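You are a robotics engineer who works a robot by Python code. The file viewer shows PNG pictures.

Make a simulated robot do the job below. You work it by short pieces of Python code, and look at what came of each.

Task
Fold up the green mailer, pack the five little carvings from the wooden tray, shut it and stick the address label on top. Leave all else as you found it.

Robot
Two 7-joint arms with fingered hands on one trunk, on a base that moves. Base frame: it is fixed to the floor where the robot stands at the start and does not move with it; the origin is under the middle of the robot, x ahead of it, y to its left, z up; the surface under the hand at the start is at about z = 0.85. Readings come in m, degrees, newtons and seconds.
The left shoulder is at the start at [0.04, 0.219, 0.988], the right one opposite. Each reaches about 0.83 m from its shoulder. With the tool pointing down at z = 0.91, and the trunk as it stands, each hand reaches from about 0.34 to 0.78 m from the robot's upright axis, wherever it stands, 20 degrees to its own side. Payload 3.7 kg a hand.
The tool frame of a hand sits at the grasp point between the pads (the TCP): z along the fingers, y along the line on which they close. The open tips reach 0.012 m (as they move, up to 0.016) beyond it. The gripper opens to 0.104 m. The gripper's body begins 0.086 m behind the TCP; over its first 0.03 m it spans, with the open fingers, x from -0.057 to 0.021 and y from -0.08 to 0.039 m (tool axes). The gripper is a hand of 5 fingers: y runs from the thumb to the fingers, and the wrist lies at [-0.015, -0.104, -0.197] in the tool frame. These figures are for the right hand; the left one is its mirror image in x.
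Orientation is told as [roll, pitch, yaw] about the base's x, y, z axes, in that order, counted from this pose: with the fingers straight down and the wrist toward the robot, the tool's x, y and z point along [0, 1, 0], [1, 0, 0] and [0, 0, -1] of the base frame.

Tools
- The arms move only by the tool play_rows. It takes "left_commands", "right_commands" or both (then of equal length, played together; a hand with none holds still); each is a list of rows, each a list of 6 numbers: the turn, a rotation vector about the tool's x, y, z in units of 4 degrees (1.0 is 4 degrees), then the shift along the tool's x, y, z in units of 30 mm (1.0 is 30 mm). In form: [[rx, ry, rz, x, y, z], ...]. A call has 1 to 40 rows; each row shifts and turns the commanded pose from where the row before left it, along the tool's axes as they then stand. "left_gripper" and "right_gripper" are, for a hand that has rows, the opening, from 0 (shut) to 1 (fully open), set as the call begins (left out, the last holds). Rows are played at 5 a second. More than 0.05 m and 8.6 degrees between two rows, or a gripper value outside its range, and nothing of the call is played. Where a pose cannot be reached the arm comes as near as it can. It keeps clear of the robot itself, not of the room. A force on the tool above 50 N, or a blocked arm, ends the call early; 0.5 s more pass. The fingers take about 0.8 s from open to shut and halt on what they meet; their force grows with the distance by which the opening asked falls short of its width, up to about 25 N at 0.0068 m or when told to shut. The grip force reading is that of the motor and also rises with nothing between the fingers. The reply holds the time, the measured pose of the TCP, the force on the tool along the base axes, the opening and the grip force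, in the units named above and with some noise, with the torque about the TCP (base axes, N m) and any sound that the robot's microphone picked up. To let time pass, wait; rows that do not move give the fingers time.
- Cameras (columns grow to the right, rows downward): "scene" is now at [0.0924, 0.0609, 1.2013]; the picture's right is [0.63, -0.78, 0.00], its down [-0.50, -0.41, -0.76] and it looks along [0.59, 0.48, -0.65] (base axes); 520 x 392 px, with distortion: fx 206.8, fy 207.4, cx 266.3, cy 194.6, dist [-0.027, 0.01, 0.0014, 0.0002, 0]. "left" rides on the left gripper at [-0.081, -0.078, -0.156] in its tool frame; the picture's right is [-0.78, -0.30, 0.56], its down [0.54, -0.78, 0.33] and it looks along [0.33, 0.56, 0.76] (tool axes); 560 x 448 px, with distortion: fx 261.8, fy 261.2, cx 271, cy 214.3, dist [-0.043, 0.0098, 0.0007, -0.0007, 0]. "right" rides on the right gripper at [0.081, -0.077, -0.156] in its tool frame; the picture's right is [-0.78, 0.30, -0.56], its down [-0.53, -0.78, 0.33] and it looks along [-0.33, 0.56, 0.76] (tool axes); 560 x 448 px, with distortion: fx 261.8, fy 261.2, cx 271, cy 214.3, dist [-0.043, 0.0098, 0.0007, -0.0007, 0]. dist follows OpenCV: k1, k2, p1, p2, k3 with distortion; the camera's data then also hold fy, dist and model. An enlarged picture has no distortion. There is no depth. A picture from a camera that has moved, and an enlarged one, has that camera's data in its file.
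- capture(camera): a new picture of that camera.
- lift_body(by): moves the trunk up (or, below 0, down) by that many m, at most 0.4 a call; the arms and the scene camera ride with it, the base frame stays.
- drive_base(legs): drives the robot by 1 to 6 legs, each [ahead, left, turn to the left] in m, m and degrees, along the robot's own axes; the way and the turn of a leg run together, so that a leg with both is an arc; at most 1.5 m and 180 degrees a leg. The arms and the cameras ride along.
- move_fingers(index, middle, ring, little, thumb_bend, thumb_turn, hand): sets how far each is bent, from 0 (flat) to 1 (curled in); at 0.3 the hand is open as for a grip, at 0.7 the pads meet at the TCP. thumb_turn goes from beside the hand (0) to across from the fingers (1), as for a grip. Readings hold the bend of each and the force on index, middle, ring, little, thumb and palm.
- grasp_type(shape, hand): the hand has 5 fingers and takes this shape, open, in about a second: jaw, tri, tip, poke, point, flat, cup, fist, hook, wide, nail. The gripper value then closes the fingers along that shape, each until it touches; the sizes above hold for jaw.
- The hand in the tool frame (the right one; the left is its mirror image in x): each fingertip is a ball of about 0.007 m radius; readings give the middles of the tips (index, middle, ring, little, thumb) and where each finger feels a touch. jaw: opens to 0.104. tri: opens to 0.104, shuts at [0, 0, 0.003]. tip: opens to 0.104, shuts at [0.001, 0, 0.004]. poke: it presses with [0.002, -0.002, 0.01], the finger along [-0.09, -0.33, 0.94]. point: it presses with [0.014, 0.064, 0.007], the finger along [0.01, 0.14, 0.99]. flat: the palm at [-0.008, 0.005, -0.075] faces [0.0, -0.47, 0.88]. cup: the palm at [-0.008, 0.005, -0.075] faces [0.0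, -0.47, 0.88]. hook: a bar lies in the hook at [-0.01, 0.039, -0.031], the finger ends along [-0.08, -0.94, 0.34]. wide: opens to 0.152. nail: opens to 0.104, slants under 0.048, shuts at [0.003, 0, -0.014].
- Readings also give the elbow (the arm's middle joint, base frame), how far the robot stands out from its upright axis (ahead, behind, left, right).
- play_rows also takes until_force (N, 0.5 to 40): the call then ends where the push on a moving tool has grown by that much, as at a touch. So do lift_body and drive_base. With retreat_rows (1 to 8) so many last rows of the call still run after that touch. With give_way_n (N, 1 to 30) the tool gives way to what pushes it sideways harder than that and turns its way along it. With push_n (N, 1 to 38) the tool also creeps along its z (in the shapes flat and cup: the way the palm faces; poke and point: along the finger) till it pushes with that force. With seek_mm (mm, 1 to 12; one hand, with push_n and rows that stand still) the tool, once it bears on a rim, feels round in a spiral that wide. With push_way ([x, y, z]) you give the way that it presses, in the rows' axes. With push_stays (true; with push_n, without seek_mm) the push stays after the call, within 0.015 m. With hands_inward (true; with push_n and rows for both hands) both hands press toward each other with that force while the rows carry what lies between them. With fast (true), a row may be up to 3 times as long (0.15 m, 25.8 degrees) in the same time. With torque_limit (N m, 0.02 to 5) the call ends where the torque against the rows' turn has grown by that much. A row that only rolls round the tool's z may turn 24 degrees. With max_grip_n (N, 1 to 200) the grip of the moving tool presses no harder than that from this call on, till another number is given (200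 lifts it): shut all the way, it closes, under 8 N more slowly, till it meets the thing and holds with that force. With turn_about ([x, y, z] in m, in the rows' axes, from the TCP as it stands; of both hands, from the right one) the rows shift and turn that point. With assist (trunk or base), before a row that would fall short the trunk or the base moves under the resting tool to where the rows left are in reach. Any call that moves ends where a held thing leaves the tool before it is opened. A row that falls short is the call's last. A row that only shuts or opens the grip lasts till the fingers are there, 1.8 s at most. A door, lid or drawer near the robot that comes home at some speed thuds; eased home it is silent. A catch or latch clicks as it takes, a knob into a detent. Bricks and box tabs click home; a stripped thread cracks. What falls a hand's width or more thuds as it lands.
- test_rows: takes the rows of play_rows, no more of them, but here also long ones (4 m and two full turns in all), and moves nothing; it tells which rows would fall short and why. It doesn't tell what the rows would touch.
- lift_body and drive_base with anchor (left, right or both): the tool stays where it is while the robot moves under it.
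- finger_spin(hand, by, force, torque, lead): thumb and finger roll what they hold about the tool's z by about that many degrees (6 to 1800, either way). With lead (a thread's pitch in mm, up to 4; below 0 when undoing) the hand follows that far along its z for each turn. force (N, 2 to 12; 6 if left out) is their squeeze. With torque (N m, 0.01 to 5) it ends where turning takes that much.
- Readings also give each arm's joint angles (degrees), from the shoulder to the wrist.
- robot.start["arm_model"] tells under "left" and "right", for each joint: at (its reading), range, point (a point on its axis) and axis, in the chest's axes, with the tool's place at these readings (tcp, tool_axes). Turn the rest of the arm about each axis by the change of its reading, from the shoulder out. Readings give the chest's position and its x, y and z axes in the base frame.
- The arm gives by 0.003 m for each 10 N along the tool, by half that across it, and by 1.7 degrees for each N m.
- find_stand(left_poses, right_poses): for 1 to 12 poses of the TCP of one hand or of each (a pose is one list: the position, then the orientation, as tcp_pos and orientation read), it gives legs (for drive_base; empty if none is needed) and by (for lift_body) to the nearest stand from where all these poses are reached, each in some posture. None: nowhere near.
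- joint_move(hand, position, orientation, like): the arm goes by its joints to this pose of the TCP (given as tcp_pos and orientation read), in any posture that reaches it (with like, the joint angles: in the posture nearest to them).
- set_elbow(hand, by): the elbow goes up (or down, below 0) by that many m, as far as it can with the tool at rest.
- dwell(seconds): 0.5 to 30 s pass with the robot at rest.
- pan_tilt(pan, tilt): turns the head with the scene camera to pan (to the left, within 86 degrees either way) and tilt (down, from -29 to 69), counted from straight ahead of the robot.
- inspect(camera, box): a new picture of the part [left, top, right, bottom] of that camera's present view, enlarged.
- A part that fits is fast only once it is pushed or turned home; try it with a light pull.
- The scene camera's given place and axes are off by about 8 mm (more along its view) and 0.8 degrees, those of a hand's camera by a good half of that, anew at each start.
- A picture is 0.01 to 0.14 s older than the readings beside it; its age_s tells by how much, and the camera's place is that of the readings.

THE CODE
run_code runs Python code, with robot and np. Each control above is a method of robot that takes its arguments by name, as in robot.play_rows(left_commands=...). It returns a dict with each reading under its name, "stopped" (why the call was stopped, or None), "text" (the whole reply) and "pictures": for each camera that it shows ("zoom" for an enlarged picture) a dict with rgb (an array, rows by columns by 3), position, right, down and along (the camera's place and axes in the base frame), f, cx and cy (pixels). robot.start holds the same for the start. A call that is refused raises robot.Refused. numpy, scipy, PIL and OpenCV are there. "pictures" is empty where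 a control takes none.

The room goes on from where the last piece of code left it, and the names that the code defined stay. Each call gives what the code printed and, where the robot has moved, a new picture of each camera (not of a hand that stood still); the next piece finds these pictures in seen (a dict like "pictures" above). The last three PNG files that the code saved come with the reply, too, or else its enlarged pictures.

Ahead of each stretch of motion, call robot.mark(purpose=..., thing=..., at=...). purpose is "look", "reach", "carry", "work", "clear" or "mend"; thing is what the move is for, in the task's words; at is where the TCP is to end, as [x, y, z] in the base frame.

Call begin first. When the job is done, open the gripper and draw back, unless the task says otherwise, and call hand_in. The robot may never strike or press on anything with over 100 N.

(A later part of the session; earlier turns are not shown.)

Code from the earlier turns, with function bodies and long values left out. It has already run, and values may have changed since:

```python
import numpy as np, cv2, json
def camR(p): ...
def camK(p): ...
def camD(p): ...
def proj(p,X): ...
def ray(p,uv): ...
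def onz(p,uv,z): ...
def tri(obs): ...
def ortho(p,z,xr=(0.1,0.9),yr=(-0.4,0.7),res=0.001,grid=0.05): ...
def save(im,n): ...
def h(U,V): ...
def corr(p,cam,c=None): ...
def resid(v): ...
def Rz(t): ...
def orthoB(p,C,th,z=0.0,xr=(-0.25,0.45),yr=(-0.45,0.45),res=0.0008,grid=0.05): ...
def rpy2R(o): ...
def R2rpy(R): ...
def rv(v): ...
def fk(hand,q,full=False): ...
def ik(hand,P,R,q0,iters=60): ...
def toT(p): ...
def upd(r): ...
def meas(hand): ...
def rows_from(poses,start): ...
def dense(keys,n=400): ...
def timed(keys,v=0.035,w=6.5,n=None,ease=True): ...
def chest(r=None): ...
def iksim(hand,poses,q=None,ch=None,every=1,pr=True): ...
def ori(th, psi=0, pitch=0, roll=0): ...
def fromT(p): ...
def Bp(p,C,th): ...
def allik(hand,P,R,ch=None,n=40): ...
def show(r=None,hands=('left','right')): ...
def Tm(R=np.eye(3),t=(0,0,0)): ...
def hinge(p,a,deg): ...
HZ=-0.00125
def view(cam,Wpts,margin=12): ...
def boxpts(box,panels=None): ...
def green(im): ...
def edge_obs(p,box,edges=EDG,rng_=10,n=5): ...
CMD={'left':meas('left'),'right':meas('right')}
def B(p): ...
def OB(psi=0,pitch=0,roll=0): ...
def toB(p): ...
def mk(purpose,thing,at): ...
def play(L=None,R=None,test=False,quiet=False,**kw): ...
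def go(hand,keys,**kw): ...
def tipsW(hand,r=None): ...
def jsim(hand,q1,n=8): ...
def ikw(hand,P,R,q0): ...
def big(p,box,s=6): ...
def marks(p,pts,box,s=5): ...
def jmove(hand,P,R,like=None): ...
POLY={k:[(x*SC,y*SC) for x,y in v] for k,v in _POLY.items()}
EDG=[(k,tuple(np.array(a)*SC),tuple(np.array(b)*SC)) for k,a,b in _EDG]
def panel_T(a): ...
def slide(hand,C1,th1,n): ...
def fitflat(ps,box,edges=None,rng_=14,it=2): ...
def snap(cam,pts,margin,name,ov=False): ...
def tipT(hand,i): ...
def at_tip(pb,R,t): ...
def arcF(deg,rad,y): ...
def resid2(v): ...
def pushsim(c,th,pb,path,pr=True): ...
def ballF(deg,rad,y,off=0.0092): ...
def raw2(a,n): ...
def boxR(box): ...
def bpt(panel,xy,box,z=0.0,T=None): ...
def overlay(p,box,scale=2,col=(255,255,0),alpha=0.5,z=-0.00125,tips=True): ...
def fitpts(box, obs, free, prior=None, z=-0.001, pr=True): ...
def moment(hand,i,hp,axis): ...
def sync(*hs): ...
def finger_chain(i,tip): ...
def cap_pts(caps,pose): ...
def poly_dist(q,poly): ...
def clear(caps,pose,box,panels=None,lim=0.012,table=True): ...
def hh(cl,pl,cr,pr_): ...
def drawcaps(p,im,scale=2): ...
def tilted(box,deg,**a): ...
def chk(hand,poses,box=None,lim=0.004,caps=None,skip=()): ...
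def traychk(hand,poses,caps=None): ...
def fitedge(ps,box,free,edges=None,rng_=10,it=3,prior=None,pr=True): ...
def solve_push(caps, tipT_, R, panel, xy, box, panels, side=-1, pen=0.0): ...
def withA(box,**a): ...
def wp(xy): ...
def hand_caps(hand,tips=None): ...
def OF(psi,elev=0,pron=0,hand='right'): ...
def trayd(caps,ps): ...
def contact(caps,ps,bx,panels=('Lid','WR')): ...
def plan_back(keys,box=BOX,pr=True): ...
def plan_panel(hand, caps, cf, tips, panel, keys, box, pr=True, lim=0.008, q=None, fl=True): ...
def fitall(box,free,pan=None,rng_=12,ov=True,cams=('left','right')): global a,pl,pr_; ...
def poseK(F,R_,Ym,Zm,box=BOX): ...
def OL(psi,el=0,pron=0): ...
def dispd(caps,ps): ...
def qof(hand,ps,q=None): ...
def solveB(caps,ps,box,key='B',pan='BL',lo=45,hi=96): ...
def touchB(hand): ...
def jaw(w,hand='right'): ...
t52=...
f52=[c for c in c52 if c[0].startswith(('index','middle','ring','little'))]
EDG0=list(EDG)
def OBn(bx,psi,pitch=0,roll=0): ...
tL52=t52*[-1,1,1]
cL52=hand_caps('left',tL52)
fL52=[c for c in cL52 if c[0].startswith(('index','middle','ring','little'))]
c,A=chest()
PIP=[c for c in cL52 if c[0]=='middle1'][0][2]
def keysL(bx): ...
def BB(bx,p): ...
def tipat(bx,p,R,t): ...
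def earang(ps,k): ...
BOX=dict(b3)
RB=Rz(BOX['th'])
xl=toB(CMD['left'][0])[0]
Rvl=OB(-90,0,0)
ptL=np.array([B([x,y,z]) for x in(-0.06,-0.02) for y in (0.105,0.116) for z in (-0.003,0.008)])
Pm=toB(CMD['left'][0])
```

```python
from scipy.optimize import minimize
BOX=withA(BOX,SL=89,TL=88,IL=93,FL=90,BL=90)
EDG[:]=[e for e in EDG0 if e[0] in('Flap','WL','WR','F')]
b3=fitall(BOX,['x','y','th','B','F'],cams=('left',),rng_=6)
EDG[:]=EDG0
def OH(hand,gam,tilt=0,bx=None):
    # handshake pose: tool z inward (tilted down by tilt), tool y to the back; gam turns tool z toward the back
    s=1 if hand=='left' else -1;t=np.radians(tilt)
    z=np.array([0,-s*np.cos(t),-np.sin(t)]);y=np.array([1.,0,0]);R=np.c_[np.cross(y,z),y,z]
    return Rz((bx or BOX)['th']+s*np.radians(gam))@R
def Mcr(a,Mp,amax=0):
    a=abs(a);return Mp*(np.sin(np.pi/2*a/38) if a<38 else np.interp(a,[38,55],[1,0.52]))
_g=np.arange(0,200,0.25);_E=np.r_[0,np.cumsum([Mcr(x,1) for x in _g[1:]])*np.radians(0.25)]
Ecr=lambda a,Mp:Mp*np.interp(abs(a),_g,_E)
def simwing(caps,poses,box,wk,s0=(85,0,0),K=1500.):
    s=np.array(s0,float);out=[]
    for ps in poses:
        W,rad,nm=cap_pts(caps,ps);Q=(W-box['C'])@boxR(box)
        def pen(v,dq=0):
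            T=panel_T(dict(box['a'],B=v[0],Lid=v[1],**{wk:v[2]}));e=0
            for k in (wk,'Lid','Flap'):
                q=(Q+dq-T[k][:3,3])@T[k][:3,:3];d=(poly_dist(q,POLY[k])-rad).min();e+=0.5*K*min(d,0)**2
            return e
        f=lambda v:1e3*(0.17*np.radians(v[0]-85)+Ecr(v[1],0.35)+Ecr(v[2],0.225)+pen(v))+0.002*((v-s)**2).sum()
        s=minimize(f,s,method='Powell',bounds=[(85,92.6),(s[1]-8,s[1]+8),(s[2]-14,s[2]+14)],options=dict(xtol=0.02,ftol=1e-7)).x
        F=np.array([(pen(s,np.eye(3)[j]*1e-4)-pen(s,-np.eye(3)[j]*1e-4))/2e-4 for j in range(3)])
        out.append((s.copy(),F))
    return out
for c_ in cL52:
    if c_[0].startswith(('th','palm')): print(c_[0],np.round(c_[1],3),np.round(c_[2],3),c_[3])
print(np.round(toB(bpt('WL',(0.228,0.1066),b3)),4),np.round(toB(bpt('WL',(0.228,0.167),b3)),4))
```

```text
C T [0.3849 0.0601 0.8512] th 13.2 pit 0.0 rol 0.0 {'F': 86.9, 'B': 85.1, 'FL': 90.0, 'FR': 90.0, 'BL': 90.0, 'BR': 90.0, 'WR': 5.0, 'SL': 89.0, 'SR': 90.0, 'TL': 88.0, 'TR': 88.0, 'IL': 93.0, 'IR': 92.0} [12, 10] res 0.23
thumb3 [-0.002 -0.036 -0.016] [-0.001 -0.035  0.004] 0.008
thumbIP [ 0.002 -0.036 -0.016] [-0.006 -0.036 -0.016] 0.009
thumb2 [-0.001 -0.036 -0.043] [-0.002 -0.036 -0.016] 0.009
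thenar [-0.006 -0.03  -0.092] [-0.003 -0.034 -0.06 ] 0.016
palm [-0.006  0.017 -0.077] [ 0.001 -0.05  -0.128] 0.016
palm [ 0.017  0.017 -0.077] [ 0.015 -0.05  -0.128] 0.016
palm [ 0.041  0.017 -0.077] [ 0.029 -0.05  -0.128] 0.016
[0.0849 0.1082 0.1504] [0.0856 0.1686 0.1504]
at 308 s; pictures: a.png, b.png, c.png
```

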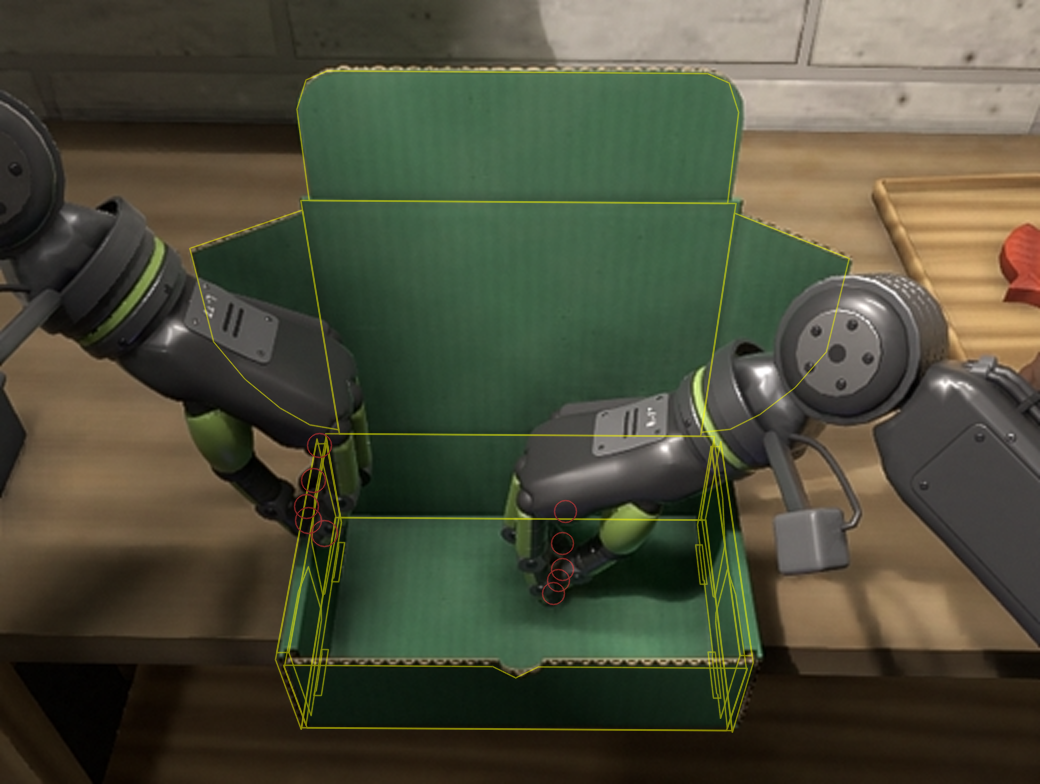

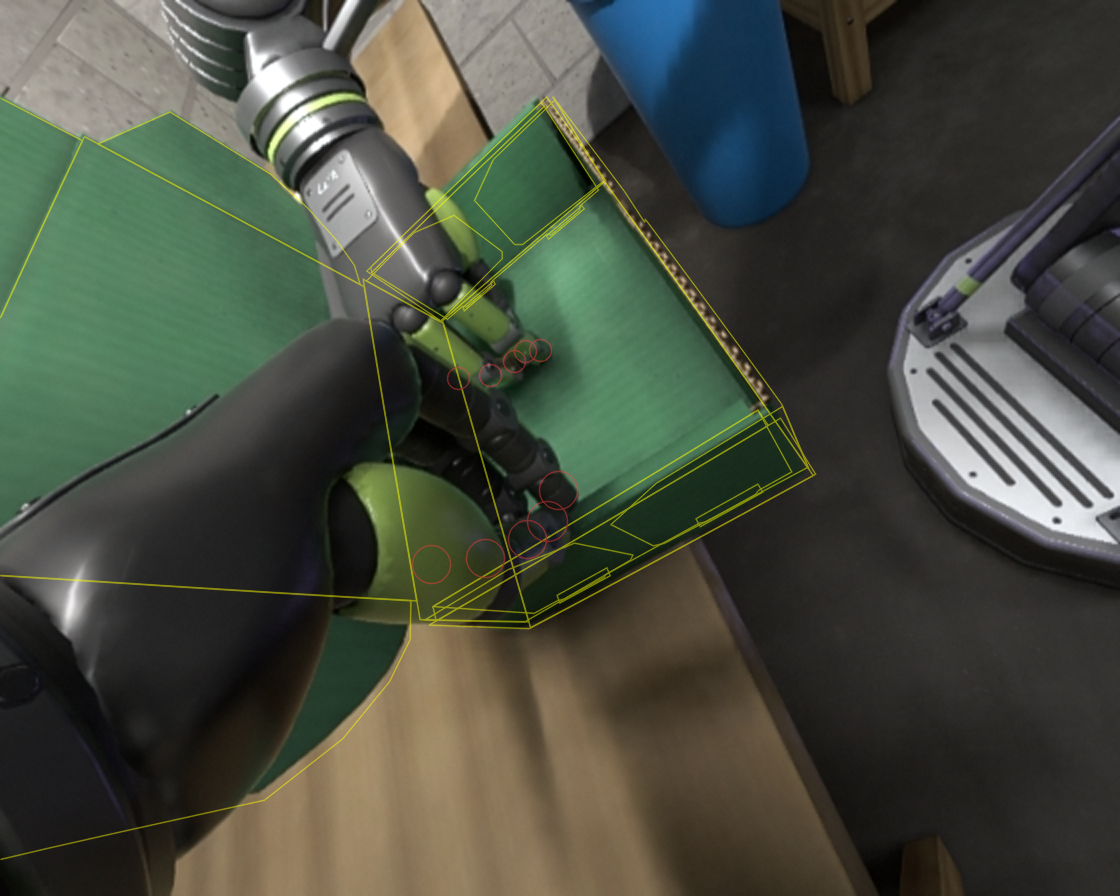

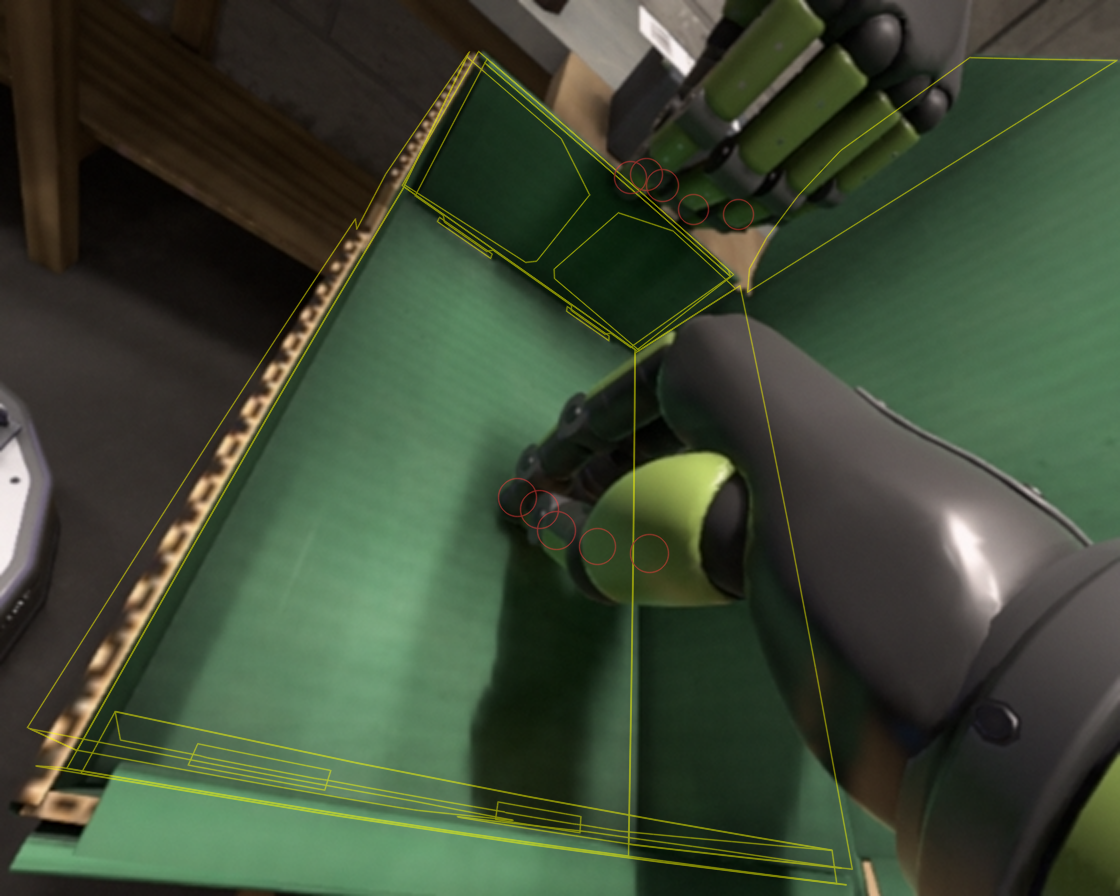

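```python
def wingkeys(hand,bx,tips,tilt=22,xw=0.232):
    s=1 if hand=='left' else -1
    Cc=(bpt('Lid',(xw,s*0.1066),bx,HZ)-bx['C'])@boxR(bx)
    K=[((0.030,0.061),50),((0.008,0.050),52),((-0.022,0.036),52),((-0.042,0.022),44),((-0.050,0.006),30),((-0.049,-0.014),18),((-0.042,-0.031),9),((-0.0335,-0.041),4)]
    return [tipat(bx,(Cc[0]+p[0],s*(0.1066+p[1]),Cc[2]),OH(hand,g,tilt,bx),tips[4]) for p,g in K]
WK=wingkeys('left',BOX,tL52)
Lw=timed(WK,v=0.011,w=5);print(len(Lw))
res=simwing(cL52,Lw,BOX,'WL')
q=None;cHold=hand_caps('right')
for p,(s_,F) in zip(Lw,res):
    bx_=withA(BOX,B=s_[0],Lid=s_[1],WL=s_[2]);q,e=qof('left',p,q)
    print(np.round(s_,1),np.round(F,1),contact(cL52,p,bx_,['WL'])[1:],[x for x in clear(cL52,p,bx_,lim=0.008) if x[0]!='WL'],[x for x in clear(cHold,meas('right'),bx_,['Lid','WL'],lim=0.005,table=False)],np.round(q),'%.3f'%e,dispd(cL52,p)[0])
```

```text
18
[85.  0. -0.] [0. 0. 0.] ('thumb2', array([0.242, 0.176])) [] [] [ 20.   9.  -3. 114.   3. -61.  84.] 0.000 0.059
[85.   1.9  6.7] [-0.9 -1.   0.1] ('thumb2', array([0.242, 0.173])) [] [] [ 19.   9.  -5. 116.   1. -62.  86.] 0.000 0.063
[86.9  6.8  7.7] [-1.1 -1.3 -0.1] ('thumb2', array([0.246, 0.174])) [] [] [ 18.   9.  -6. 118.  -1. -63.  88.] 0.000 0.067
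[91.8  7.   7.7] [-1.  -1.5 -0.2] ('thumb2', array([0.25 , 0.174])) [] [('Lid', 'palm', -0.1)] [ 17.  10.  -7. 120.  -2. -64.  89.] 0.000 0.071
[85.   0.  -6.2] [0. 0. 0.] ('thumb3', array([0.23 , 0.144])) [] [] [ 15.  10.  -8. 122.  -3. -65.  90.] 0.000 0.074
[85. -0. -0.] [0. 0. 0.] ('thumb3', array([0.229, 0.14 ])) [] [] [ 14.  10.  -9. 124.  -4. -66.  91.] 0.000 0.079
[85.  0.  0.] [0. 0. 0.] ('index3', array([0.238, 0.186])) [] [] [ 13.  11.  -9. 126.  -2. -66.  91.] 0.000 0.083
[85. -0. -0.] [0. 0. 0.] ('index3', array([0.237, 0.176])) [] [] [ 13.  14.  -9. 126.   4. -65.  90.] 0.000 0.086
[85.   1.9  0.7] [-0.1 -0.   0. ] ('middle3', array([0.221, 0.17 ])) [] [] [ 13.  17.  -9. 126.  11. -63.  88.] 0.000 0.09
[85.   2.5  3.7] [-0.6 -0.2  0.1] ('ring3', array([0.207, 0.168])) [] [] [ 14.  20.  -9. 124.  18. -60.  86.] 0.000 0.093
[85.   2.3  3.1] [-0.6 -0.   0. ] ('ring3', array([0.207, 0.159])) [] [] [ 16.  24. -10. 123.  25. -58.  83.] 0.000 0.097
[85.   3.9  4.4] [-0.7 -0.2  0.1] ('little3', array([0.196, 0.162])) [] [] [ 17.  26. -11. 120.  32. -55.  80.] 0.000 0.104
[85.   6.8  6.5] [-0.9 -1.5 -0. ] ('index1', array([0.262, 0.175])) [] [] [ 20.  28. -14. 117.  38. -53.  77.] 0.000 0.107
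[92.5  7.9  7. ] [-0.7 -1.6 -0.7] ('palm', array([0.271, 0.179])) [] [('Lid', 'palm', -1.5)] [ 22.  30. -16. 114.  45. -51.  73.] 0.000 0.105
[92.6  8.4  7. ] [ 1.7 -1.7 -1.3] ('palm', array([0.274, 0.177])) [('Lid', 'thumb3', 4.7)] [('Lid', 'palm', -2.0)] [ 25.  32. -19. 111.  51. -49.  69.] 0.000 0.104
[89.8  8.  11.8] [ 2.5 -2.  -4. ] ('palm', array([0.274, 0.172])) [] [('Lid', 'palm', 2.7)] [ 29.  32. -21. 107.  58. -47.  64.] 0.000 0.102
[87.1  8.1 14.1] [ 2.4 -5.4 -5.4] ('palm', array([0.274, 0.169])) [] [] [ 32.  32. -24. 104.  63. -46.  59.] 0.000 0.101
[85.   9.2 14.9] [ 2.1 -5.5 -1.5] ('palm', array([0.257, 0.172])) [] [] [ 33.  32. -25. 102.  66. -46.  57.] 0.000 0.1
at 308 s; pictures: none, as the robot has not moved
```

```python
def simwing(caps,poses,box,wk,s0=(85,0,0),K=1500.,sub=4,stiff=1.0):
    s=np.array(s0,float);out=[];dp=timed([poses[0]]+list(poses),n=len(poses)*sub,ease=False)
    for i,ps in enumerate(dp):
        W,rad,nm=cap_pts(caps,ps);Q=(W-box['C'])@boxR(box)
        def pen(v,dq=0):
            T=panel_T(dict(box['a'],B=v[0],Lid=v[1],**{wk:v[2]}));e=0
            for k in (wk,'Lid'):
                q=(Q+dq-T[k][:3,3])@T[k][:3,:3];d=(poly_dist(q,POLY[k])-rad).min();e+=0.5*K*min(d,0)**2
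            return e
        f=lambda v:1e3*(stiff*(0.17*np.radians(v[0]-85)+Ecr(v[1],0.35))+Ecr(v[2],0.225)+pen(v))
        s=minimize(f,s,method='L-BFGS-B',bounds=[(max(85,s[0]-1),min(92.6,s[0]+1)),(s[1]-2,s[1]+2),(s[2]-5,s[2]+6)],options=dict(eps=0.02,maxiter=30)).x
        if i%sub==sub-1:
            F=np.array([(pen(s,np.eye(3)[j]*1e-4)-pen(s,-np.eye(3)[j]*1e-4))/2e-4 for j in range(3)]);out.append((s.copy(),F,ps))
    return out
for stiff in (1,6):
    res=simwing(cL52,Lw,BOX,'WL',stiff=stiff)
    for s_,F,p in res:
        bx_=withA(BOX,B=s_[0],Lid=s_[1],WL=s_[2])
        print(np.round(s_,1),np.round(F,1),contact(cL52,p,bx_,['WL'])[1:],[x for x in clear(cL52,p,bx_,lim=0.008) if x[0]!='WL'],[x for x in clear(cHold,meas('right'),bx_,['Lid','WL'],lim=0.005,table=False)])
    print()
```

```text
[85.4  7.   7.7] [-1.  -1.4 -0. ] ('thumb2', array([0.245, 0.174])) [] []
[89.4 10.5 12. ] [-1.4 -1.9 -0.2] ('thumb2', array([0.251, 0.173])) [] [('Lid', 'palm', 2.3)]
[92.6 12.3 16.7] [-2.3 -3.6 -0.7] ('thumb2', array([0.256, 0.168])) [] [('Lid', 'wrist', -5.5)]
[92.6 11.4 29.6] [-2.2 -4.7 -1. ] ('thumb2', array([0.258, 0.165])) [] [('Lid', 'wrist', -4.1)]
[92.6 12.8 32.5] [-2.2 -4.1 -1.3] ('thumb2', array([0.26 , 0.164])) [] [('Lid', 'wrist', -6.3)]
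[92.6 17.  31.9] [-1.6 -3.1 -2.5] ('thenar', array([0.273, 0.172])) [] [('Lid', 'wrist', -12.9)]
[92.6 25.  18.7] [-1.5 -1.4 -2.4] ('thenar', array([0.275, 0.166])) [] [('Lid', 'wrist', -25.1)]
[92.6 26.2 16.5] [-1.5 -1.1 -2.1] ('thenar', array([0.274, 0.164])) [] [('Lid', 'wrist', -26.8)]
[92.6 26.5 16. ] [-1.7 -1.  -2. ] ('thenar', array([0.274, 0.162])) [('Lid', 'thumb3', 5.4)] [('Lid', 'wrist', -27.1)]
[92.6 26.7 15.5] [-1.8 -0.9 -1.7] ('thenar', array([0.273, 0.16 ])) [('Lid', 'thumb3', 3.0)] [('Lid', 'wrist', -27.4)]
[92.6 26.9 14.4] [-2.  -0.7 -1.5] ('thenar', array([0.272, 0.156])) [('Lid', 'thumb3', 1.7)] [('Lid', 'wrist', -27.7)]
[92.6 26.7 13.2] [-2.2 -0.6 -1.2] ('thenar', array([0.271, 0.152])) [('Lid', 'thumb3', 0.7)] [('Lid', 'wrist', -27.4)]
[92.6 26.6 10.5] [-2.3 -0.6 -1.3] ('thenar', array([0.269, 0.148])) [('Lid', 'thumbIP', -0.2)] [('Lid', 'wrist', -27.3)]
[92.6 26.5  6.9] [-2.5 -0.3 -1.4] ('thenar', array([0.267, 0.144])) [('Lid', 'thumbIP', -0.7)] [('Lid', 'wrist', -27.2)]
[92.6 25.1  5.7] [-2.5 -0.2 -1.3] ('thenar', array([0.265, 0.139])) [('Lid', 'thumbIP', -0.8)] [('Lid', 'wrist', -25.2)]
[92.6 23.   4.5] [-2.4 -0.1 -1.1] ('thenar', array([0.263, 0.133])) [('Lid', 'thumbIP', -0.7)] [('Lid', 'wrist', -22.2)]
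[92.6 20.2  3.3] [-2.3 -0.1 -1. ] ('thenar', array([0.26 , 0.128])) [('Lid', 'thumbIP', -0.7)] [('Lid', 'wrist', -17.8)]
[92.4 16.5  2.1] [-2.5 -0.1 -0.8] ('thenar', array([0.258, 0.122])) [('Lid', 'thumbIP', -0.7)] [('Lid', 'wrist', -11.5)]

[85.   1.7 14.6] [-1.6 -2.3  0.1] ('thumb2', array([0.243, 0.172])) [] []
[85.   2.5 29.7] [-2.4 -2.9  0.1] ('thumb2', array([0.242, 0.17 ])) [] []
[85.   1.5 46.5] [-1.4 -2.6  0.1] ('thumb2', array([0.24 , 0.169])) [] []
[85.   1.2 61.4] [-1.4 -2.6  0.1] ('thumb3', array([0.229, 0.147])) [] []
[85.   0.7 70.1] [-0.9 -2.5  0.1] ('thumb3', array([0.228, 0.151])) [] []
[85.   0.5 77. ] [-0.6 -2.6  0. ] ('thumb3', array([0.228, 0.152])) [] []
[85.   0.2 82.5] [-0.3 -2.5  0. ] ('thumb3', array([0.227, 0.154])) [] []
[85.  -0.  86.8] [-0.1 -2.4  0. ] ('thumb3', array([0.227, 0.155])) [] []
[85.  -0.  90.8] [ 0.  -2.4 -0. ] ('thumb3', array([0.227, 0.156])) [] []
[85. -0. 95.] [ 0.2 -2.4 -0. ] ('thumb3', array([0.227, 0.157])) [] []
[ 85.   -0.3 100.2] [ 0.4 -2.2 -0. ] ('thumb3', array([0.227, 0.158])) [] []
[ 85.   -0.5 105.9] [ 0.6 -2.2 -0.1] ('thumb3', array([0.226, 0.159])) [] []
[ 85.   -0.8 111.8] [ 0.8 -2.1 -0.1] ('thumb3', array([0.226, 0.16 ])) [('Lid', 'index3', 7.1)] []
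[ 85.   -0.8 117.9] [ 1.  -2.  -0.1] ('thumb3', array([0.226, 0.16 ])) [('Lid', 'index3', 5.9)] []
[ 85.   -1.  124.2] [ 1.2 -1.8 -0.1] ('thumb3', array([0.226, 0.161])) [] []
[ 85.   -1.3 130.7] [ 1.4 -1.6 -0.2] ('thumb3', array([0.226, 0.162])) [] []
[ 85.   -1.3 138.2] [ 1.6 -1.4 -0.2] ('thumb3', array([0.227, 0.163])) [] []
[ 85.   -1.5 146.6] [ 1.7 -1.1 -0.2] ('thumb3', array([0.227, 0.163])) [] []
at 308 s; pictures: none, as the robot has not moved
```

```python
for c_ in cL52:
    if c_[0][-1] in '12' and not c_[0].startswith('th'): print(c_[0],np.round(c_[1],4),np.round(c_[2],4),c_[3])
def wingkeys(hand,bx,xw=0.236,pit=8,dx=0,dy=0):
    s=1 if hand=='left' else -1
    Cc=(bpt('Lid',(xw,s*0.1066),bx,HZ)-bx['C'])@boxR(bx)
    G=np.array([-0.001*s,0.0545,-0.033]);M=np.array([0.011*s,0.064,-0.033])
    def f(w,lean,d=0.047): w=np.radians(w);return (-d*np.sin(w)+0.00125*np.cos(w)-lean,d*np.cos(w)+0.00125*np.sin(w))
    K=[(G,(0.005,0.078),-92),(G,(0.002,0.060),-92),(G,(-0.023,0.0565),-92),(G,(-0.045,0.049),-92),(G,(-0.057,0.037),-92),(G,(-0.061,0.020),-90),
       (M,f(92,0),-82),(M,f(115,-0.006),-63),(M,f(140,-0.011),-40),(M,f(162,-0.015),-20),(M,f(179,-0.018),-6)]
    return [tipat(bx,(Cc[0]+p[0]+dx,s*(0.1066+p[1]+dy),Cc[2]),OBn(bx,s*ps,pit),t) for t,p,ps in K]
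for dx,dy in((0,0),(0.005,0.004),(-0.005,-0.004)):
    WK=wingkeys('left',BOX,dx=dx,dy=dy);Lw=timed(WK,v=0.014,w=6);print(dx,dy,len(Lw))
    res=simwing(cL52,Lw,BOX,'WL');q=None
    for s_,F,p in res[::2]+res[-1:]:
        bx_=withA(BOX,B=s_[0],Lid=s_[1],WL=s_[2])
        ex=''
        if dx==0: q,e=qof('left',p,q);ex=(np.round(q).tolist(),'%.3f'%e,hh(cL52,p,cHold,meas('right'))[2])
        print(np.round(s_,1),np.round(F,1),contact(cL52,p,bx_,['WL'])[1:],[x for x in clear(cL52,p,bx_,lim=0.006) if x[0]!='WL'],[x for x in clear(cHold,meas('right'),bx_,['Lid','WL'],lim=0.003,table=False)],ex)
```

```text
index1 [-0.007  0.024 -0.07 ] [-0.0065  0.0464 -0.0368] 0.0095
index2 [-0.0065  0.0464 -0.0368] [-0.0062  0.0448 -0.0149] 0.0085
middle1 [ 0.011  0.026 -0.07 ] [ 0.0111  0.0545 -0.0365] 0.0095
middle2 [ 0.0111  0.0545 -0.0365] [ 0.0112  0.05   -0.0119] 0.0085
ring1 [ 0.028  0.024 -0.072] [ 0.0278  0.05   -0.0403] 0.0095
ring2 [ 0.0278  0.05   -0.0403] [ 0.0276  0.0473 -0.0175] 0.0085
little1 [ 0.044  0.018 -0.078] [ 0.0437  0.0355 -0.05  ] 0.0095
little2 [ 0.0437  0.0355 -0.05  ] [ 0.0436  0.038  -0.0312] 0.0085
0 0 23
[85.   1.2  4.8] [-0.6 -0.6  0.2] ('middle1', array([0.24 , 0.163])) [] [] ([66.0, 34.0, -41.0, 60.0, 98.0, -96.0, -71.0], '0.000', 174.7)
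[89.4  9.9 24.6] [-0.8 -3.4 -1.2] ('middle2', array([0.218, 0.153])) [] [('Lid', 'palm', 2.6)] ([60.0, 41.0, -40.0, 77.0, 102.0, -92.0, -62.0], '0.000', 152.2)
[86.9  5.  18.1] [-0.2 -2.  -4. ] ('palm', array([0.273, 0.165])) [] [] ([57.0, 43.0, -42.0, 87.0, 100.0, -84.0, -51.0], '0.000', 124.5)
[87.3  6.  21.1] [ 0.1 -0.9 -1.9] ('palm', array([0.273, 0.158])) [] [] ([56.0, 45.0, -43.0, 95.0, 95.0, -76.0, -39.0], '0.000', 115.5)
[87.8  7.1 24.3] [-0.2 -0.7 -1.3] ('palm', array([0.274, 0.152])) [('Lid', 'ring1', 1.1)] [] ([55.0, 47.0, -44.0, 101.0, 89.0, -70.0, -26.0], '0.000', 105.9)
[87.1  8.7 33.1] [ 3.2 -0.4 -0.2] ('palm', array([0.275, 0.146])) [('Lid', 'ring1', -2.3)] [] ([55.0, 48.0, -47.0, 107.0, 80.0, -67.0, -11.0], '0.000', 96.2)
[85.  10.5 48.1] [ 2.3 -1.5 -0.3] ('palm', array([0.275, 0.142])) [('Lid', 'ring1', -2.5)] [] ([56.0, 47.0, -49.0, 112.0, 70.0, -66.0, 4.0], '0.000', 86.1)
[85.3  6.6 68.5] [-0.2 -0.6 -0.1] ('palm', array([0.274, 0.142])) [('Lid', 'ring1', -0.3)] [] ([57.0, 45.0, -52.0, 115.0, 60.0, -68.0, 19.0], '0.000', 77.3)
[85.   3.5 86.1] [ 0.7 -0.6 -2.2] ('little2', array([0.23 , 0.119])) [('Lid', 'ring1', 1.4)] [] ([59.0, 42.0, -55.0, 117.0, 51.0, -73.0, 32.0], '0.000', 70.2)
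[85.  -2.2 94.7] [ 0.2 -0.2 -0.1] ('little1', array([0.246, 0.131])) [('Lid', 'ring2', 2.9)] [] ([61.0, 38.0, -58.0, 117.0, 43.0, -79.0, 44.0], '0.000', 63.8)
[ 85.   -7.7 103.8] [ 0.2 -0.2 -0.1] ('little2', array([0.239, 0.136])) [('Lid', 'middle2', 3.2)] [] ([63.0, 33.0, -61.0, 115.0, 37.0, -85.0, 54.0], '0.000', 58.2)
[ 85.  -12.4 111. ] [ 2.6 -0.4 -1.1] ('little2', array([0.237, 0.14 ])) [('Lid', 'middle2', -1.5)] [] ([65.0, 28.0, -64.0, 112.0, 32.0, -91.0, 63.0], '0.000', 54.8)
[ 85.  -12.4 111. ] [ 2.6 -0.4 -1.1] ('little2', array([0.237, 0.14 ])) [('Lid', 'middle2', -1.5)] [] ([67.0, 29.0, -66.0, 112.0, 33.0, -90.0, 64.0], '0.000', 54.8)
0.005 0.004 23
[85.   1.1  1.7] [-0.1 -0.1  0. ] ('middle1', array([0.24 , 0.168])) [] [] 
[86.2  8.1 11.6] [-0.9 -1.3 -0.5] ('ring2', array([0.22 , 0.157])) [] [] 
[85.9  7.3 10.2] [ 0.1 -2.2 -4.8] ('palm', array([0.273, 0.168])) [] [] 
[86.3  8.1 12.8] [-0.2 -1.7 -3.1] ('palm', array([0.273, 0.162])) [] [] 
[86.7  9.  15.3] [ 0.1 -1.  -2.1] ('palm', array([0.274, 0.155])) [('Lid', 'ring1', 0.2)] [] 
[87.   9.8 17.7] [  3.9 -10.5  -2. ] ('palm', array([0.274, 0.149])) [('Lid', 'ring1', -6.7)] [] 
[85.   9.2 40.7] [ 7.6 -1.  -1.2] ('palm', array([0.276, 0.147])) [('Lid', 'ring1', -5.3)] [] 
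[85.1  4.7 62.3] [ 1.8 -0.7  0. ] ('palm', array([0.273, 0.145])) [('Lid', 'ring1', -1.6)] [] 
[85.   1.6 78.4] [ 1.6 -0.9 -1.1] ('palm', array([0.271, 0.147])) [('Lid', 'ring2', -1.1)] [] 
[85.  -4.3 91.8] [ 0.8 -1.6 -0.1] ('little2', array([0.229, 0.123])) [('Lid', 'ring2', 0.6)] [] 
[ 85.   -9.8 102.5] [ 1.2 -1.2 -0.7] ('little2', array([0.228, 0.127])) [('Lid', 'middle2', 0.7)] [] 
[ 85.  -15.9 103.7] [ 2.8 -0.  -1.1] ('little2', array([0.237, 0.139])) [('Lid', 'middle2', -2.0)] [] 
[ 85.  -15.9 103.7] [ 2.8 -0.  -1.1] ('little2', array([0.237, 0.139])) [('Lid', 'middle2', -2.0)] [] 
-0.005 -0.004 23
[85.9  2.2  5.5] [ 0.  -0.3  0. ] ('middle1', array([0.239, 0.159])) [] [] 
[87.   3.8 11.6] [9.  1.  0.1] ('ring1', array([0.257, 0.168])) [] [] 
[88.4  6.2 16.8] [-1.6 -1.7 -0.7] ('little3', array([0.211, 0.135])) [] [] 
[88.9  7.2 19.6] [-0.7 -1.4 -2.2] ('palm', array([0.274, 0.154])) [('Lid', 'ring1', 5.3)] [] 
[89.4  8.2 22.7] [ 2.7 -0.6 -0.1] ('palm', array([0.274, 0.147])) [('Lid', 'ring1', -1.7)] [] 
[87.7 11.6 31.5] [ 5.1 -0.9  0.1] ('palm', array([0.276, 0.141])) [('Lid', 'ring1', -4.0)] [] 
[85.1 14.6 48.3] [ 6.7 -0.1  1.1] ('palm', array([0.277, 0.136])) [('Lid', 'ring1', -4.6)] [] 
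[87.6  7.1 66.9] [ -1.4 -13.3  -0.1] ('little2', array([0.231, 0.114])) [('Lid', 'ring1', -2.8)] [] 
[85.   5.  91.2] [ 0.3 -0.3  0. ] ('little1', array([0.249, 0.126])) [('Lid', 'ring1', 3.8)] [] 
[ 85.   -3.7 101.1] [ 0.6 -0.6 -0.4] ('little2', array([0.239, 0.137])) [] [] 
[ 85.   -7.  108.9] [ 0.7 -0.7 -0.7] ('little2', array([0.238, 0.14 ])) [] [] 
[ 85.  -11.2 115.2] [ 0.2 -0.2 -0.2] ('little2', array([0.237, 0.144])) [('Lid', 'middle2', 1.9)] [] 
[ 85.  -11.2 115.2] [ 0.2 -0.2 -0.2] ('little2', array([0.237, 0.144])) [('Lid', 'middle2', 1.9)] []
at 308 s; pictures: none, as the robot has not moved
```

```python
def OP(hand,rho,eta,bx=None):
    s=1 if hand=='left' else -1;bx=bx or BOX
    return Rz(bx['th']+s*np.radians(eta))@rv(np.array([0,-np.radians(rho),0]))@Rz(-bx['th'])@OBn(bx,-s*90)
for rho in (40,55,70):
  for eta in (5,20):
    R_=OP('left',rho,eta);o=[]
    for p in ((0.125,0.225,0.135),(0.05,0.17,0.135),(0.09,0.095,0.135)):
        q=iksim('left',timed([meas('left'),(B(p),R_)],n=12),pr=False);q,e=qof('left',(B(p),R_),q);o.append((np.round(q).astype(int).tolist(),round(e,3),np.round(toT(A@fk('left',q,True)[2][3]+c),2).tolist()))
    print(rho,eta,np.round(RB.T@R_[:,2],2),o)
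```

```text
40 5 [ 0.64  0.06 -0.77] [([56, 51, -45, 94, 81, -57, -68], np.float64(0.0), [0.14, 0.51, 1.06]), ([55, 56, -50, 115, 70, -55, -47], np.float64(0.0), [0.12, 0.53, 1.07]), ([62, 41, -57, 106, 62, -57, -41], np.float64(0.0), [0.18, 0.47, 1.06])]
40 20 [ 0.6   0.22 -0.77] [([59, 52, -51, 101, 62, -55, -41], np.float64(0.0), [0.14, 0.51, 1.07]), ([58, 54, -55, 120, 51, -61, -21], np.float64(0.0), [0.13, 0.52, 1.07]), ([65, 39, -62, 110, 45, -64, -17], np.float64(0.0), [0.19, 0.46, 1.06])]
55 5 [ 0.82  0.07 -0.57] [([47, 55, -43, 103, 71, -41, -69], np.float64(0.0), [0.11, 0.53, 1.05]), ([45, 59, -47, 123, 51, -43, -44], np.float64(0.0), [0.09, 0.54, 1.05]), ([53, 43, -55, 114, 42, -50, -38], np.float64(0.0), [0.16, 0.48, 1.03])]
55 20 [ 0.77  0.28 -0.57] [([50, 54, -49, 110, 42, -47, -35], np.float64(0.0), [0.12, 0.52, 1.05]), ([48, 54, -53, 127, 28, -58, -18], np.float64(0.0), [0.11, 0.52, 1.04]), ([57, 38, -61, 117, 23, -63, -16], np.float64(0.0), [0.18, 0.45, 1.03])]
70 5 [ 0.94  0.08 -0.34] [([39, 58, -44, 108, 56, -24, -66], np.float64(0.0), [0.08, 0.53, 1.04]), ([31, 59, -42, 126, 27, -33, -39], np.float64(0.0), [0.06, 0.54, 1.02]), ([42, 42, -51, 118, 21, -41, -38], np.float64(0.0), [0.13, 0.47, 0.99])]
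70 20 [ 0.88  0.32 -0.34] [([39, 52, -44, 114, 18, -39, -31], np.float64(0.0), [0.09, 0.51, 1.01]), ([36, 52, -50, 130, 4, -54, -19], np.float64(0.0), [0.09, 0.51, 1.01]), ([46, 36, -59, 119, 1, -60, -19], np.float64(0.0), [0.15, 0.45, 0.99])]
at 308 s; pictures: none, as the robot has not moved
```

```python
DIP=[c_ for c_ in cL52 if c_[0]=='middle2'][0][2]
tRx=np.vstack([t52,PIP*[-1,1,1],DIP*[-1,1,1]]);tLx=np.vstack([tL52,PIP,DIP])
def wingkeys(hand,bx,rho=66,dx=0,dy=0):
    s=1 if hand=='left' else -1;wk='WL' if s>0 else 'WR';tx=tLx if s>0 else tRx;cf=fL52 if s>0 else f52
    Cc=(bpt('Lid',(0.24,s*0.1066),bx,HZ)-bx['C'])@boxR(bx)
    K=[((0.026,0.076),22),((0.018,0.0625),22),((-0.009,0.060),22),((-0.033,0.051),22),((-0.044,0.037),21),((-0.047,0.021),16)]
    out=[tipat(bx,(Cc[0]+p[0],s*(0.1066+p[1]),Cc[2]),OP(hand,rho,e,bx),tx[5]) for p,e in K]
    for w,lid,eta,ti,xy in((98,-1,6,6,(0.229,0.1066+0.030)),(122,-4,-4,6,(0.229,0.1066+0.044)),(146,-8,-12,1,(0.226,0.1066+0.036)),(164,-10,-16,1,(0.226,0.1066+0.040)),(179,-12,-18,1,(0.226,0.1066+0.042))):
        out.append(solve_push(cf,tx[ti],OP(hand,rho,eta,bx),wk,(xy[0],s*xy[1]),withA(bx,Lid=lid,**{wk:w}),[wk]))
    return [(p+boxR(bx)@np.array([dx,s*dy,0]),R_) for p,R_ in out]
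for dx,dy in((0,0),(0.005,0.004),(-0.005,-0.004)):
    WK=wingkeys('left',BOX,dx=dx,dy=dy);Lw=timed(WK,v=0.013,w=6);print(dx,dy,len(Lw))
    res=simwing(cL52,Lw,BOX,'WL',K=4000.,sub=5);q=None
    for s_,F,p in res[::2]+res[-1:]:
        bx_=withA(BOX,B=s_[0],Lid=s_[1],WL=s_[2])
        ex=''
        if dx==0: q,e=qof('left',p,q);ex=(np.round(q).astype(int).tolist(),'%.3f'%e,hh(cL52,p,cHold,meas('right'))[2],dispd(cL52,p)[0])
        print(np.round(s_,1),np.round(F,1),contact(cL52,p,bx_,['WL'])[1:],[x for x in clear(cL52,p,bx_,lim=0.006) if x[0]!='WL'],[x for x in clear(cHold,meas('right'),bx_,['Lid','WL'],lim=0.003,table=False)],ex)
```

```text
0 0 18
[85.3  4.8  7.5] [-1.  -3.3 -0. ] ('index1', array([0.229, 0.176])) [] [] ([34, 51, -36, 117, 23, -47, -35], '0.000', 182.6, 0.059)
[88.7  8.3 22.7] [-1.2 -3.9 -0.2] ('index1', array([0.231, 0.174])) [] [] ([30, 53, -35, 124, 20, -49, -31], '0.000', 173.5, 0.063)
[89.4  4.5 55.8] [-0.6 -1.9 -0.1] ('index1', array([0.231, 0.169])) [] [] ([28, 52, -35, 129, 17, -52, -29], '0.000', 151.0, 0.081)
[91.1  8.8 65.5] [-1.8 -4.  -0.3] ('index1', array([0.243, 0.166])) [] [('Lid', 'palm', 0.2)] ([31, 53, -38, 128, 23, -47, -34], '0.000', 135.6, 0.098)
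[92.6 21.6 61.5] [-2.2 -4.5 -1. ] ('palm', array([0.267, 0.157])) [('Lid', 'middle1', 0.1)] [('Lid', 'wrist', -20.0)] ([34, 55, -41, 125, 31, -41, -39], '0.000', 127.4, 0.109)
[92.6 38.2 30.2] [-2.1 -1.6 -1.8] ('palm', array([0.274, 0.134])) [] [('Lid', 'wrist', -28.8)] ([38, 57, -45, 123, 40, -35, -46], '0.000', 118.1, 0.123)
[92.6 43.8  6. ] [-1.6 -0.2 -1.6] ('palm', array([0.278, 0.133])) [] [('Lid', 'wrist', -20.9)] ([44, 58, -50, 120, 51, -30, -55], '0.000', 107.1, 0.121)
[92.6 42.5  2.9] [-1.7 -0.1 -1.7] ('palm', array([0.273, 0.118])) [('Lid', 'palm', 2.7)] [('Lid', 'wrist', -22.9)] ([50, 57, -57, 116, 65, -27, -68], '0.000', 92.9, 0.109)
[92.6 37.7  0.5] [-2.4 -0.2 -2. ] ('palm', array([0.262, 0.109])) [('Lid', 'palm', -0.3)] [('Lid', 'wrist', -29.4)] ([55, 54, -61, 109, 84, -26, -88], '0.000', 81.0, 0.089)
[92.6 32.7  0.9] [-2.7 -0.  -1.9] ('palm', array([0.272, 0.149])) [('Lid', 'palm', -0.4)] [('Lid', 'wrist', -32.6)] ([55, 51, -58, 104, 92, -29, -98], '0.000', 76.2, 0.077)
0.005 0.004 18
[85.  1.  1.] [-0.2 -0.4  0. ] ('middle1', array([0.245, 0.177])) [] [] 
[88.1  7.6 15. ] [-1.2 -4.3 -0.1] ('index1', array([0.227, 0.175])) [] [] 
[91.5  7.5 47.1] [-1.  -2.8 -0.2] ('index1', array([0.239, 0.171])) [] [('Lid', 'palm', 0.1)] 
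[87.6  7.8 64.8] [-1.2 -3.  -0.1] ('index1', array([0.236, 0.169])) [] [] 
[92.6 13.9 63.5] [-1.7 -3.8 -0.5] ('palm', array([0.26 , 0.168])) [('Lid', 'middle1', 0.6)] [('Lid', 'wrist', -7.9)] 
[92.6 29.5 46.9] [-2.8 -3.5 -1.7] ('palm', array([0.27 , 0.142])) [('Lid', 'index1', 0.7)] [('Lid', 'wrist', -30.8)] 
[92.6 41.7  7.4] [-1.8 -0.3 -1.8] ('palm', array([0.275, 0.137])) [] [('Lid', 'wrist', -24.0)] 
[92.6 40.6  4. ] [-1.9 -0.2 -1.8] ('palm', array([0.27 , 0.121])) [('Lid', 'palm', 4.9)] [('Lid', 'wrist', -25.6)] 
[92.6 35.5  1.9] [-2.5 -0.1 -1.9] ('palm', array([0.26 , 0.112])) [('Lid', 'palm', 0.2)] [('Lid', 'wrist', -31.6)] 
[92.6 30.4  1.9] [-2.7 -0.3 -1.8] ('palm', array([0.27 , 0.153])) [('Lid', 'palm', -0.3)] [('Lid', 'wrist', -31.5)] 
-0.005 -0.004 18
[86.2  7.  15.1] [-1.2 -4.4 -0.1] ('index1', array([0.232, 0.175])) [] [] 
[92.6  9.8 25.2] [-1.2 -4.2 -0.3] ('index1', array([0.238, 0.173])) [] [('Lid', 'palm', -2.6)] 
[89.3  4.1 61.1] [-0.6 -1.8 -0. ] ('index1', array([0.23 , 0.168])) [] [] 
[92.6 12.7 66.3] [-0.5 -7.4 -0.1] ('middle1', array([0.246, 0.121])) [] [('Lid', 'wrist', -6.1)] 
[92.6 28.9 58.1] [-3.1 -7.4 -1.9] ('palm', array([0.274, 0.146])) [('Lid', 'index1', -0.5)] [('Lid', 'wrist', -30.1)] 
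[92.6 44.2 12.8] [-1.5 -0.5 -1.6] ('palm', array([0.277, 0.131])) [] [('Lid', 'wrist', -20.2)] 
[92.6 45.6  4.8] [-1.4 -0.2 -1.6] ('palm', array([0.278, 0.124])) [] [('Lid', 'wrist', -18.1)] 
[92.6 44.2  1.7] [-1.5 -0.1 -1.6] ('palm', array([0.276, 0.114])) [('Lid', 'palm', 1.0)] [('Lid', 'wrist', -20.3)] 
[92.6 39.5 -0. ] [-2.1  0.  -1.9] ('palm', array([0.266, 0.108])) [('Lid', 'palm', -0.4)] [('Lid', 'wrist', -27.1)] 
[92.6 34.8 -0. ] [-2.6  0.  -2. ] ('palm', array([0.257, 0.107])) [('Lid', 'palm', -0.4)] [('Lid', 'wrist', -32.0)]
at 308 s; pictures: none, as the robot has not moved
```

```python
def wingkeys(hand,bx,rho=66,dx=0,dy=0):
    s=1 if hand=='left' else -1;wk='WL' if s>0 else 'WR';tx=tLx if s>0 else tRx;cf=fL52 if s>0 else f52
    Cc=(bpt('Lid',(0.24,s*0.1066),bx,HZ)-bx['C'])@boxR(bx)
    K=[((0.022,0.078),24),((0.012,0.0645),24),((-0.018,0.061),24),((-0.046,0.051),24),((-0.060,0.037),22),((-0.063,0.021),15)]
    out=[tipat(bx,(Cc[0]+p[0],s*(0.1066+p[1]),Cc[2]),OP(hand,rho,e,bx),tx[5]) for p,e in K]
    for w,lid,eta,ti,xy in((98,0,5,6,(0.229,0.1066+0.040)),(122,-3,-4,6,(0.229,0.1066+0.050)),(146,-8,-11,1,(0.226,0.1066+0.039)),(164,-10,-14,1,(0.226,0.1066+0.042)),(179,-12,-15,1,(0.226,0.1066+0.043))):
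        out.append(solve_push(cf,tx[ti],OP(hand,rho,eta,bx),wk,(xy[0],s*xy[1]),withA(bx,Lid=lid,**{wk:w}),[wk]))
    return [(p+boxR(bx)@np.array([dx,s*dy,0]),R_) for p,R_ in out]
for dx,dy in((0,0),(0.005,0.004),(-0.005,-0.004),(0.005,-0.004),(-0.005,0.004)):
    WK=wingkeys('left',BOX,dx=dx,dy=dy);Lw=timed(WK,v=0.013,w=6);print(dx,dy,len(Lw))
    res=simwing(cL52,Lw,BOX,'WL',K=4000.,sub=5);q=None
    for s_,F,p in (res if dx==0 else res[::2]+res[-1:]):
        bx_=withA(BOX,B=s_[0],Lid=s_[1],WL=s_[2])
        ex=''
        if dx==0: q,e=qof('left',p,q);ex=(np.round(q).astype(int).tolist(),'%.3f'%e,hh(cL52,p,cHold,meas('right'))[2],dispd(cL52,p)[0])
        print(np.round(s_,1),np.round(F,1),contact(cL52,p,bx_,['WL'])[1:],[x for x in clear(cL52,p,bx_,lim=0.006) if x[0]!='WL'],ex)
```

```text
0 0 19
[85.   4.1  8. ] [-0.9 -3.4  0. ] ('index1', array([0.227, 0.176])) [] ([34, 51, -37, 119, 20, -49, -31], '0.000', 183.5, 0.058)
[85.9  6.8 14.7] [-1.  -4.4 -0.1] ('index1', array([0.226, 0.175])) [] ([32, 52, -36, 123, 19, -50, -29], '0.000', 179.9, 0.059)
[87.6  6.7 23.2] [-1.1 -4.1 -0.1] ('middle1', array([0.246, 0.174])) [] ([30, 54, -36, 126, 17, -51, -28], '0.000', 174.9, 0.061)
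[88.5  7.2 33.5] [-1.1 -5.2 -0.1] ('middle1', array([0.248, 0.174])) [] ([28, 54, -35, 129, 15, -53, -26], '0.000', 168.7, 0.065)
[88.   6.9 49. ] [-1.  -2.6 -0.1] ('middle1', array([0.246, 0.169])) [] ([27, 54, -36, 132, 14, -55, -25], '0.000', 159.6, 0.073)
[85.   1.3 65.7] [ 1.1 -2.6 -0.1] ('middle1', array([0.236, 0.174])) [] ([27, 54, -37, 133, 15, -54, -26], '0.000', 148.7, 0.083)
[85.  -6.9 63.5] [ 1.4 -2.8 -0.2] ('middle2', array([0.222, 0.173])) [] ([28, 55, -38, 132, 17, -51, -27], '0.000', 142.5, 0.089)
[85.  -8.5 70.7] [ 1.3 -2.8 -0.3] ('middle2', array([0.221, 0.172])) [] ([30, 56, -39, 131, 20, -48, -29], '0.000', 137.3, 0.095)
[85.  -5.9 79.3] [ 0.9 -2.4 -0.2] ('middle2', array([0.225, 0.171])) [] ([31, 57, -40, 130, 24, -44, -32], '0.000', 132.6, 0.1)
[85.  -6.  85.3] [ 1.1 -2.  -0.2] ('middle2', array([0.226, 0.172])) [] ([33, 58, -41, 128, 27, -41, -35], '0.000', 128.3, 0.106)
[85.  -3.7 92.2] [ 0.6 -2.  -0.1] ('middle2', array([0.23 , 0.168])) [] ([35, 58, -43, 127, 32, -38, -38], '0.000', 123.7, 0.113)
[85.  -2.5 98.8] [ 0.5 -1.9 -0. ] ('middle2', array([0.232, 0.166])) [] ([38, 59, -45, 126, 36, -36, -42], '0.000', 118.6, 0.121)
[ 85.   -3.8 106.3] [ 0.7 -2.4 -0.1] ('middle2', array([0.227, 0.155])) [] ([40, 59, -48, 124, 41, -33, -46], '0.000', 112.8, 0.129)
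[ 85.   -5.3 114.7] [ 0.9 -2.  -0.2] ('middle2', array([0.226, 0.159])) [] ([43, 59, -50, 123, 46, -31, -50], '0.000', 106.6, 0.13)
[ 85.   -6.4 122.6] [ 1.1 -1.8 -0.2] ('middle2', array([0.226, 0.163])) [] ([46, 58, -53, 121, 52, -29, -55], '0.000', 99.5, 0.124)
[ 85.   -7.3 131. ] [ 1.3 -1.5 -0.3] ('middle2', array([0.227, 0.166])) [] ([50, 57, -57, 118, 58, -27, -62], '0.000', 92.0, 0.117)
[ 85.  -11.8 140. ] [ 2.  -1.8 -0.6] ('middle3', array([0.224, 0.15 ])) [] ([53, 56, -60, 115, 67, -26, -70], '0.000', 85.1, 0.109)
[ 85.  -13.9 154.8] [ 2.2 -1.1 -0.8] ('middle3', array([0.224, 0.152])) [] ([56, 54, -62, 111, 76, -25, -80], '0.000', 78.5, 0.098)
[ 85.  -15.7 170.8] [ 2.5 -0.4 -0.9] ('middle3', array([0.225, 0.151])) [] ([56, 51, -62, 107, 82, -26, -87], '0.000', 74.2, 0.089)
0.005 0.004 19
[85.   0.9  1. ] [-0.1 -0.6  0. ] ('middle1', array([0.244, 0.177])) [] 
[87.5  9.1 12.4] [-1.5 -4.4 -0.2] ('middle1', array([0.245, 0.174])) [] 
[92.1  8.  39.2] [-1.1 -3.9 -0.3] ('index1', array([0.234, 0.172])) [] 
[85.   4.7 68.2] [-0.8 -1.9  0. ] ('middle1', array([0.239, 0.165])) [] 
[85.   2.  80.7] [-0.3 -2.   0. ] ('middle1', array([0.237, 0.165])) [] 
[85.  -0.3 91.9] [ 0.1 -2.  -0. ] ('middle1', array([0.237, 0.166])) [] 
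[ 85.   -3.5 102.9] [ 0.6 -2.7 -0.1] ('middle2', array([0.228, 0.149])) [] 
[ 85.   -6.9 121.3] [ 1.1 -1.9 -0.2] ('middle2', array([0.227, 0.157])) [] 
[ 85.  -13.3 139.2] [ 2.2 -2.  -0.7] ('middle3', array([0.225, 0.145])) [] 
[ 85.  -18.1 171.6] [ 2.7 -0.4 -1.1] ('middle3', array([0.226, 0.147])) [('Lid', 'middle3', 5.1)] 
[ 85.  -18.1 171.6] [ 2.7 -0.4 -1.1] ('middle3', array([0.226, 0.147])) [('Lid', 'middle3', 5.1)] 
-0.005 -0.004 19
[85.   6.9 17.1] [-0.9 -3.6 -0. ] ('index1', array([0.23 , 0.175])) [] 
[90.4 10.4 25.9] [-1.3 -5.5 -0.3] ('index1', array([0.234, 0.173])) [] 
[89.6  7.  53. ] [-0.9 -1.9 -0.1] ('middle1', array([0.249, 0.169])) [] 
[85.  -7.7 64.7] [ 1.4 -2.9 -0.3] ('middle2', array([0.219, 0.173])) [] 
[85.  -0.  14.7] [0. 0. 0.] ('ring3', array([0.238, 0.154])) [] 
[85. -0. -0.] [0. 0. 0.] ('ring3', array([0.24 , 0.132])) [] 
[85. -0. -0.] [0. 0. 0.] ('ring3', array([0.241, 0.115])) [] 
[85. -0. -0.] [0. 0. 0.] ('thumb3', array([0.216, 0.164])) [] 
[85. -0. -0.] [0. 0. 0.] ('thumb3', array([0.219, 0.143])) [] 
[ 85.  -16.9 -10.3] [ 4.4 -0.9 -1.8] ('thumb3', array([0.218, 0.126])) [] 
[ 85.  -16.9 -10.3] [ 4.4 -0.9 -1.8] ('thumb3', array([0.218, 0.126])) [] 
0.005 -0.004 19
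[85.   4.2 14.1] [-1.  -4.6  0. ] ('index1', array([0.231, 0.175])) [] 
[88.3 10.2 24.4] [-1.3 -5.7 -0.2] ('index1', array([0.234, 0.174])) [] 
[85.3  4.6 55.3] [-0.7 -1.8  0. ] ('middle1', array([0.242, 0.168])) [] 
[85.   3.  76.7] [-0.5 -2.   0. ] ('middle1', array([0.238, 0.163])) [] 
[85.   0.2 88.8] [-0. -2.  0.] ('middle1', array([0.235, 0.165])) [] 
[85.  -4.9 96.8] [ 0.9 -2.1 -0.1] ('middle2', array([0.23 , 0.167])) [] 
[ 85.   -5.4 111.9] [ 0.9 -2.4 -0.2] ('middle2', array([0.226, 0.153])) [] 
[ 85.   -7.5 127.9] [ 1.3 -1.7 -0.3] ('middle2', array([0.226, 0.162])) [] 
[ 85.  -13.  146.4] [ 2.1 -1.5 -0.7] ('middle3', array([0.225, 0.151])) [] 
[ 85.  -15.4 177.8] [ 2.4 -0.1 -0.9] ('middle3', array([0.227, 0.154])) [('Lid', 'middle3', 1.2)] 
[ 85.  -15.4 177.8] [ 2.4 -0.1 -0.9] ('middle3', array([0.227, 0.154])) [('Lid', 'middle3', 1.2)] 
-0.005 0.004 19
[85.   3.9  4.5] [-0.6 -1.3  0. ] ('middle1', array([0.243, 0.176])) [] 
[90.3  8.1 14.5] [-1.3 -4.2 -0.2] ('middle1', array([0.246, 0.175])) [] 
[92.6  6.8 42.1] [-1.  -3.5 -0.2] ('index1', array([0.231, 0.171])) [] 
[85.  -5.4 48.2] [ 1.  -0.2 -0.2] ('middle2', array([0.221, 0.175])) [] 
[85. -0. -0.] [0. 0. 0.] ('ring3', array([0.238, 0.155])) [] 
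[85. -0. -0.] [0. 0. 0.] ('ring3', array([0.24, 0.14])) [] 
[85. -0. -0.] [0. 0. 0.] ('ring3', array([0.241, 0.123])) [] 
[85. -0. -0.] [0. 0. 0.] ('thumb3', array([0.216, 0.172])) [] 
[85. -0. -0.] [0. 0. 0.] ('thumb3', array([0.219, 0.151])) [] 
[ 85.  -16.2 -10. ] [ 3.  -0.6 -1.2] ('thumb3', array([0.218, 0.134])) [] 
[ 85.  -16.2 -10. ] [ 3.  -0.6 -1.2] ('thumb3', array([0.218, 0.134])) []
at 308 s; pictures: none, as the robot has not moved
```

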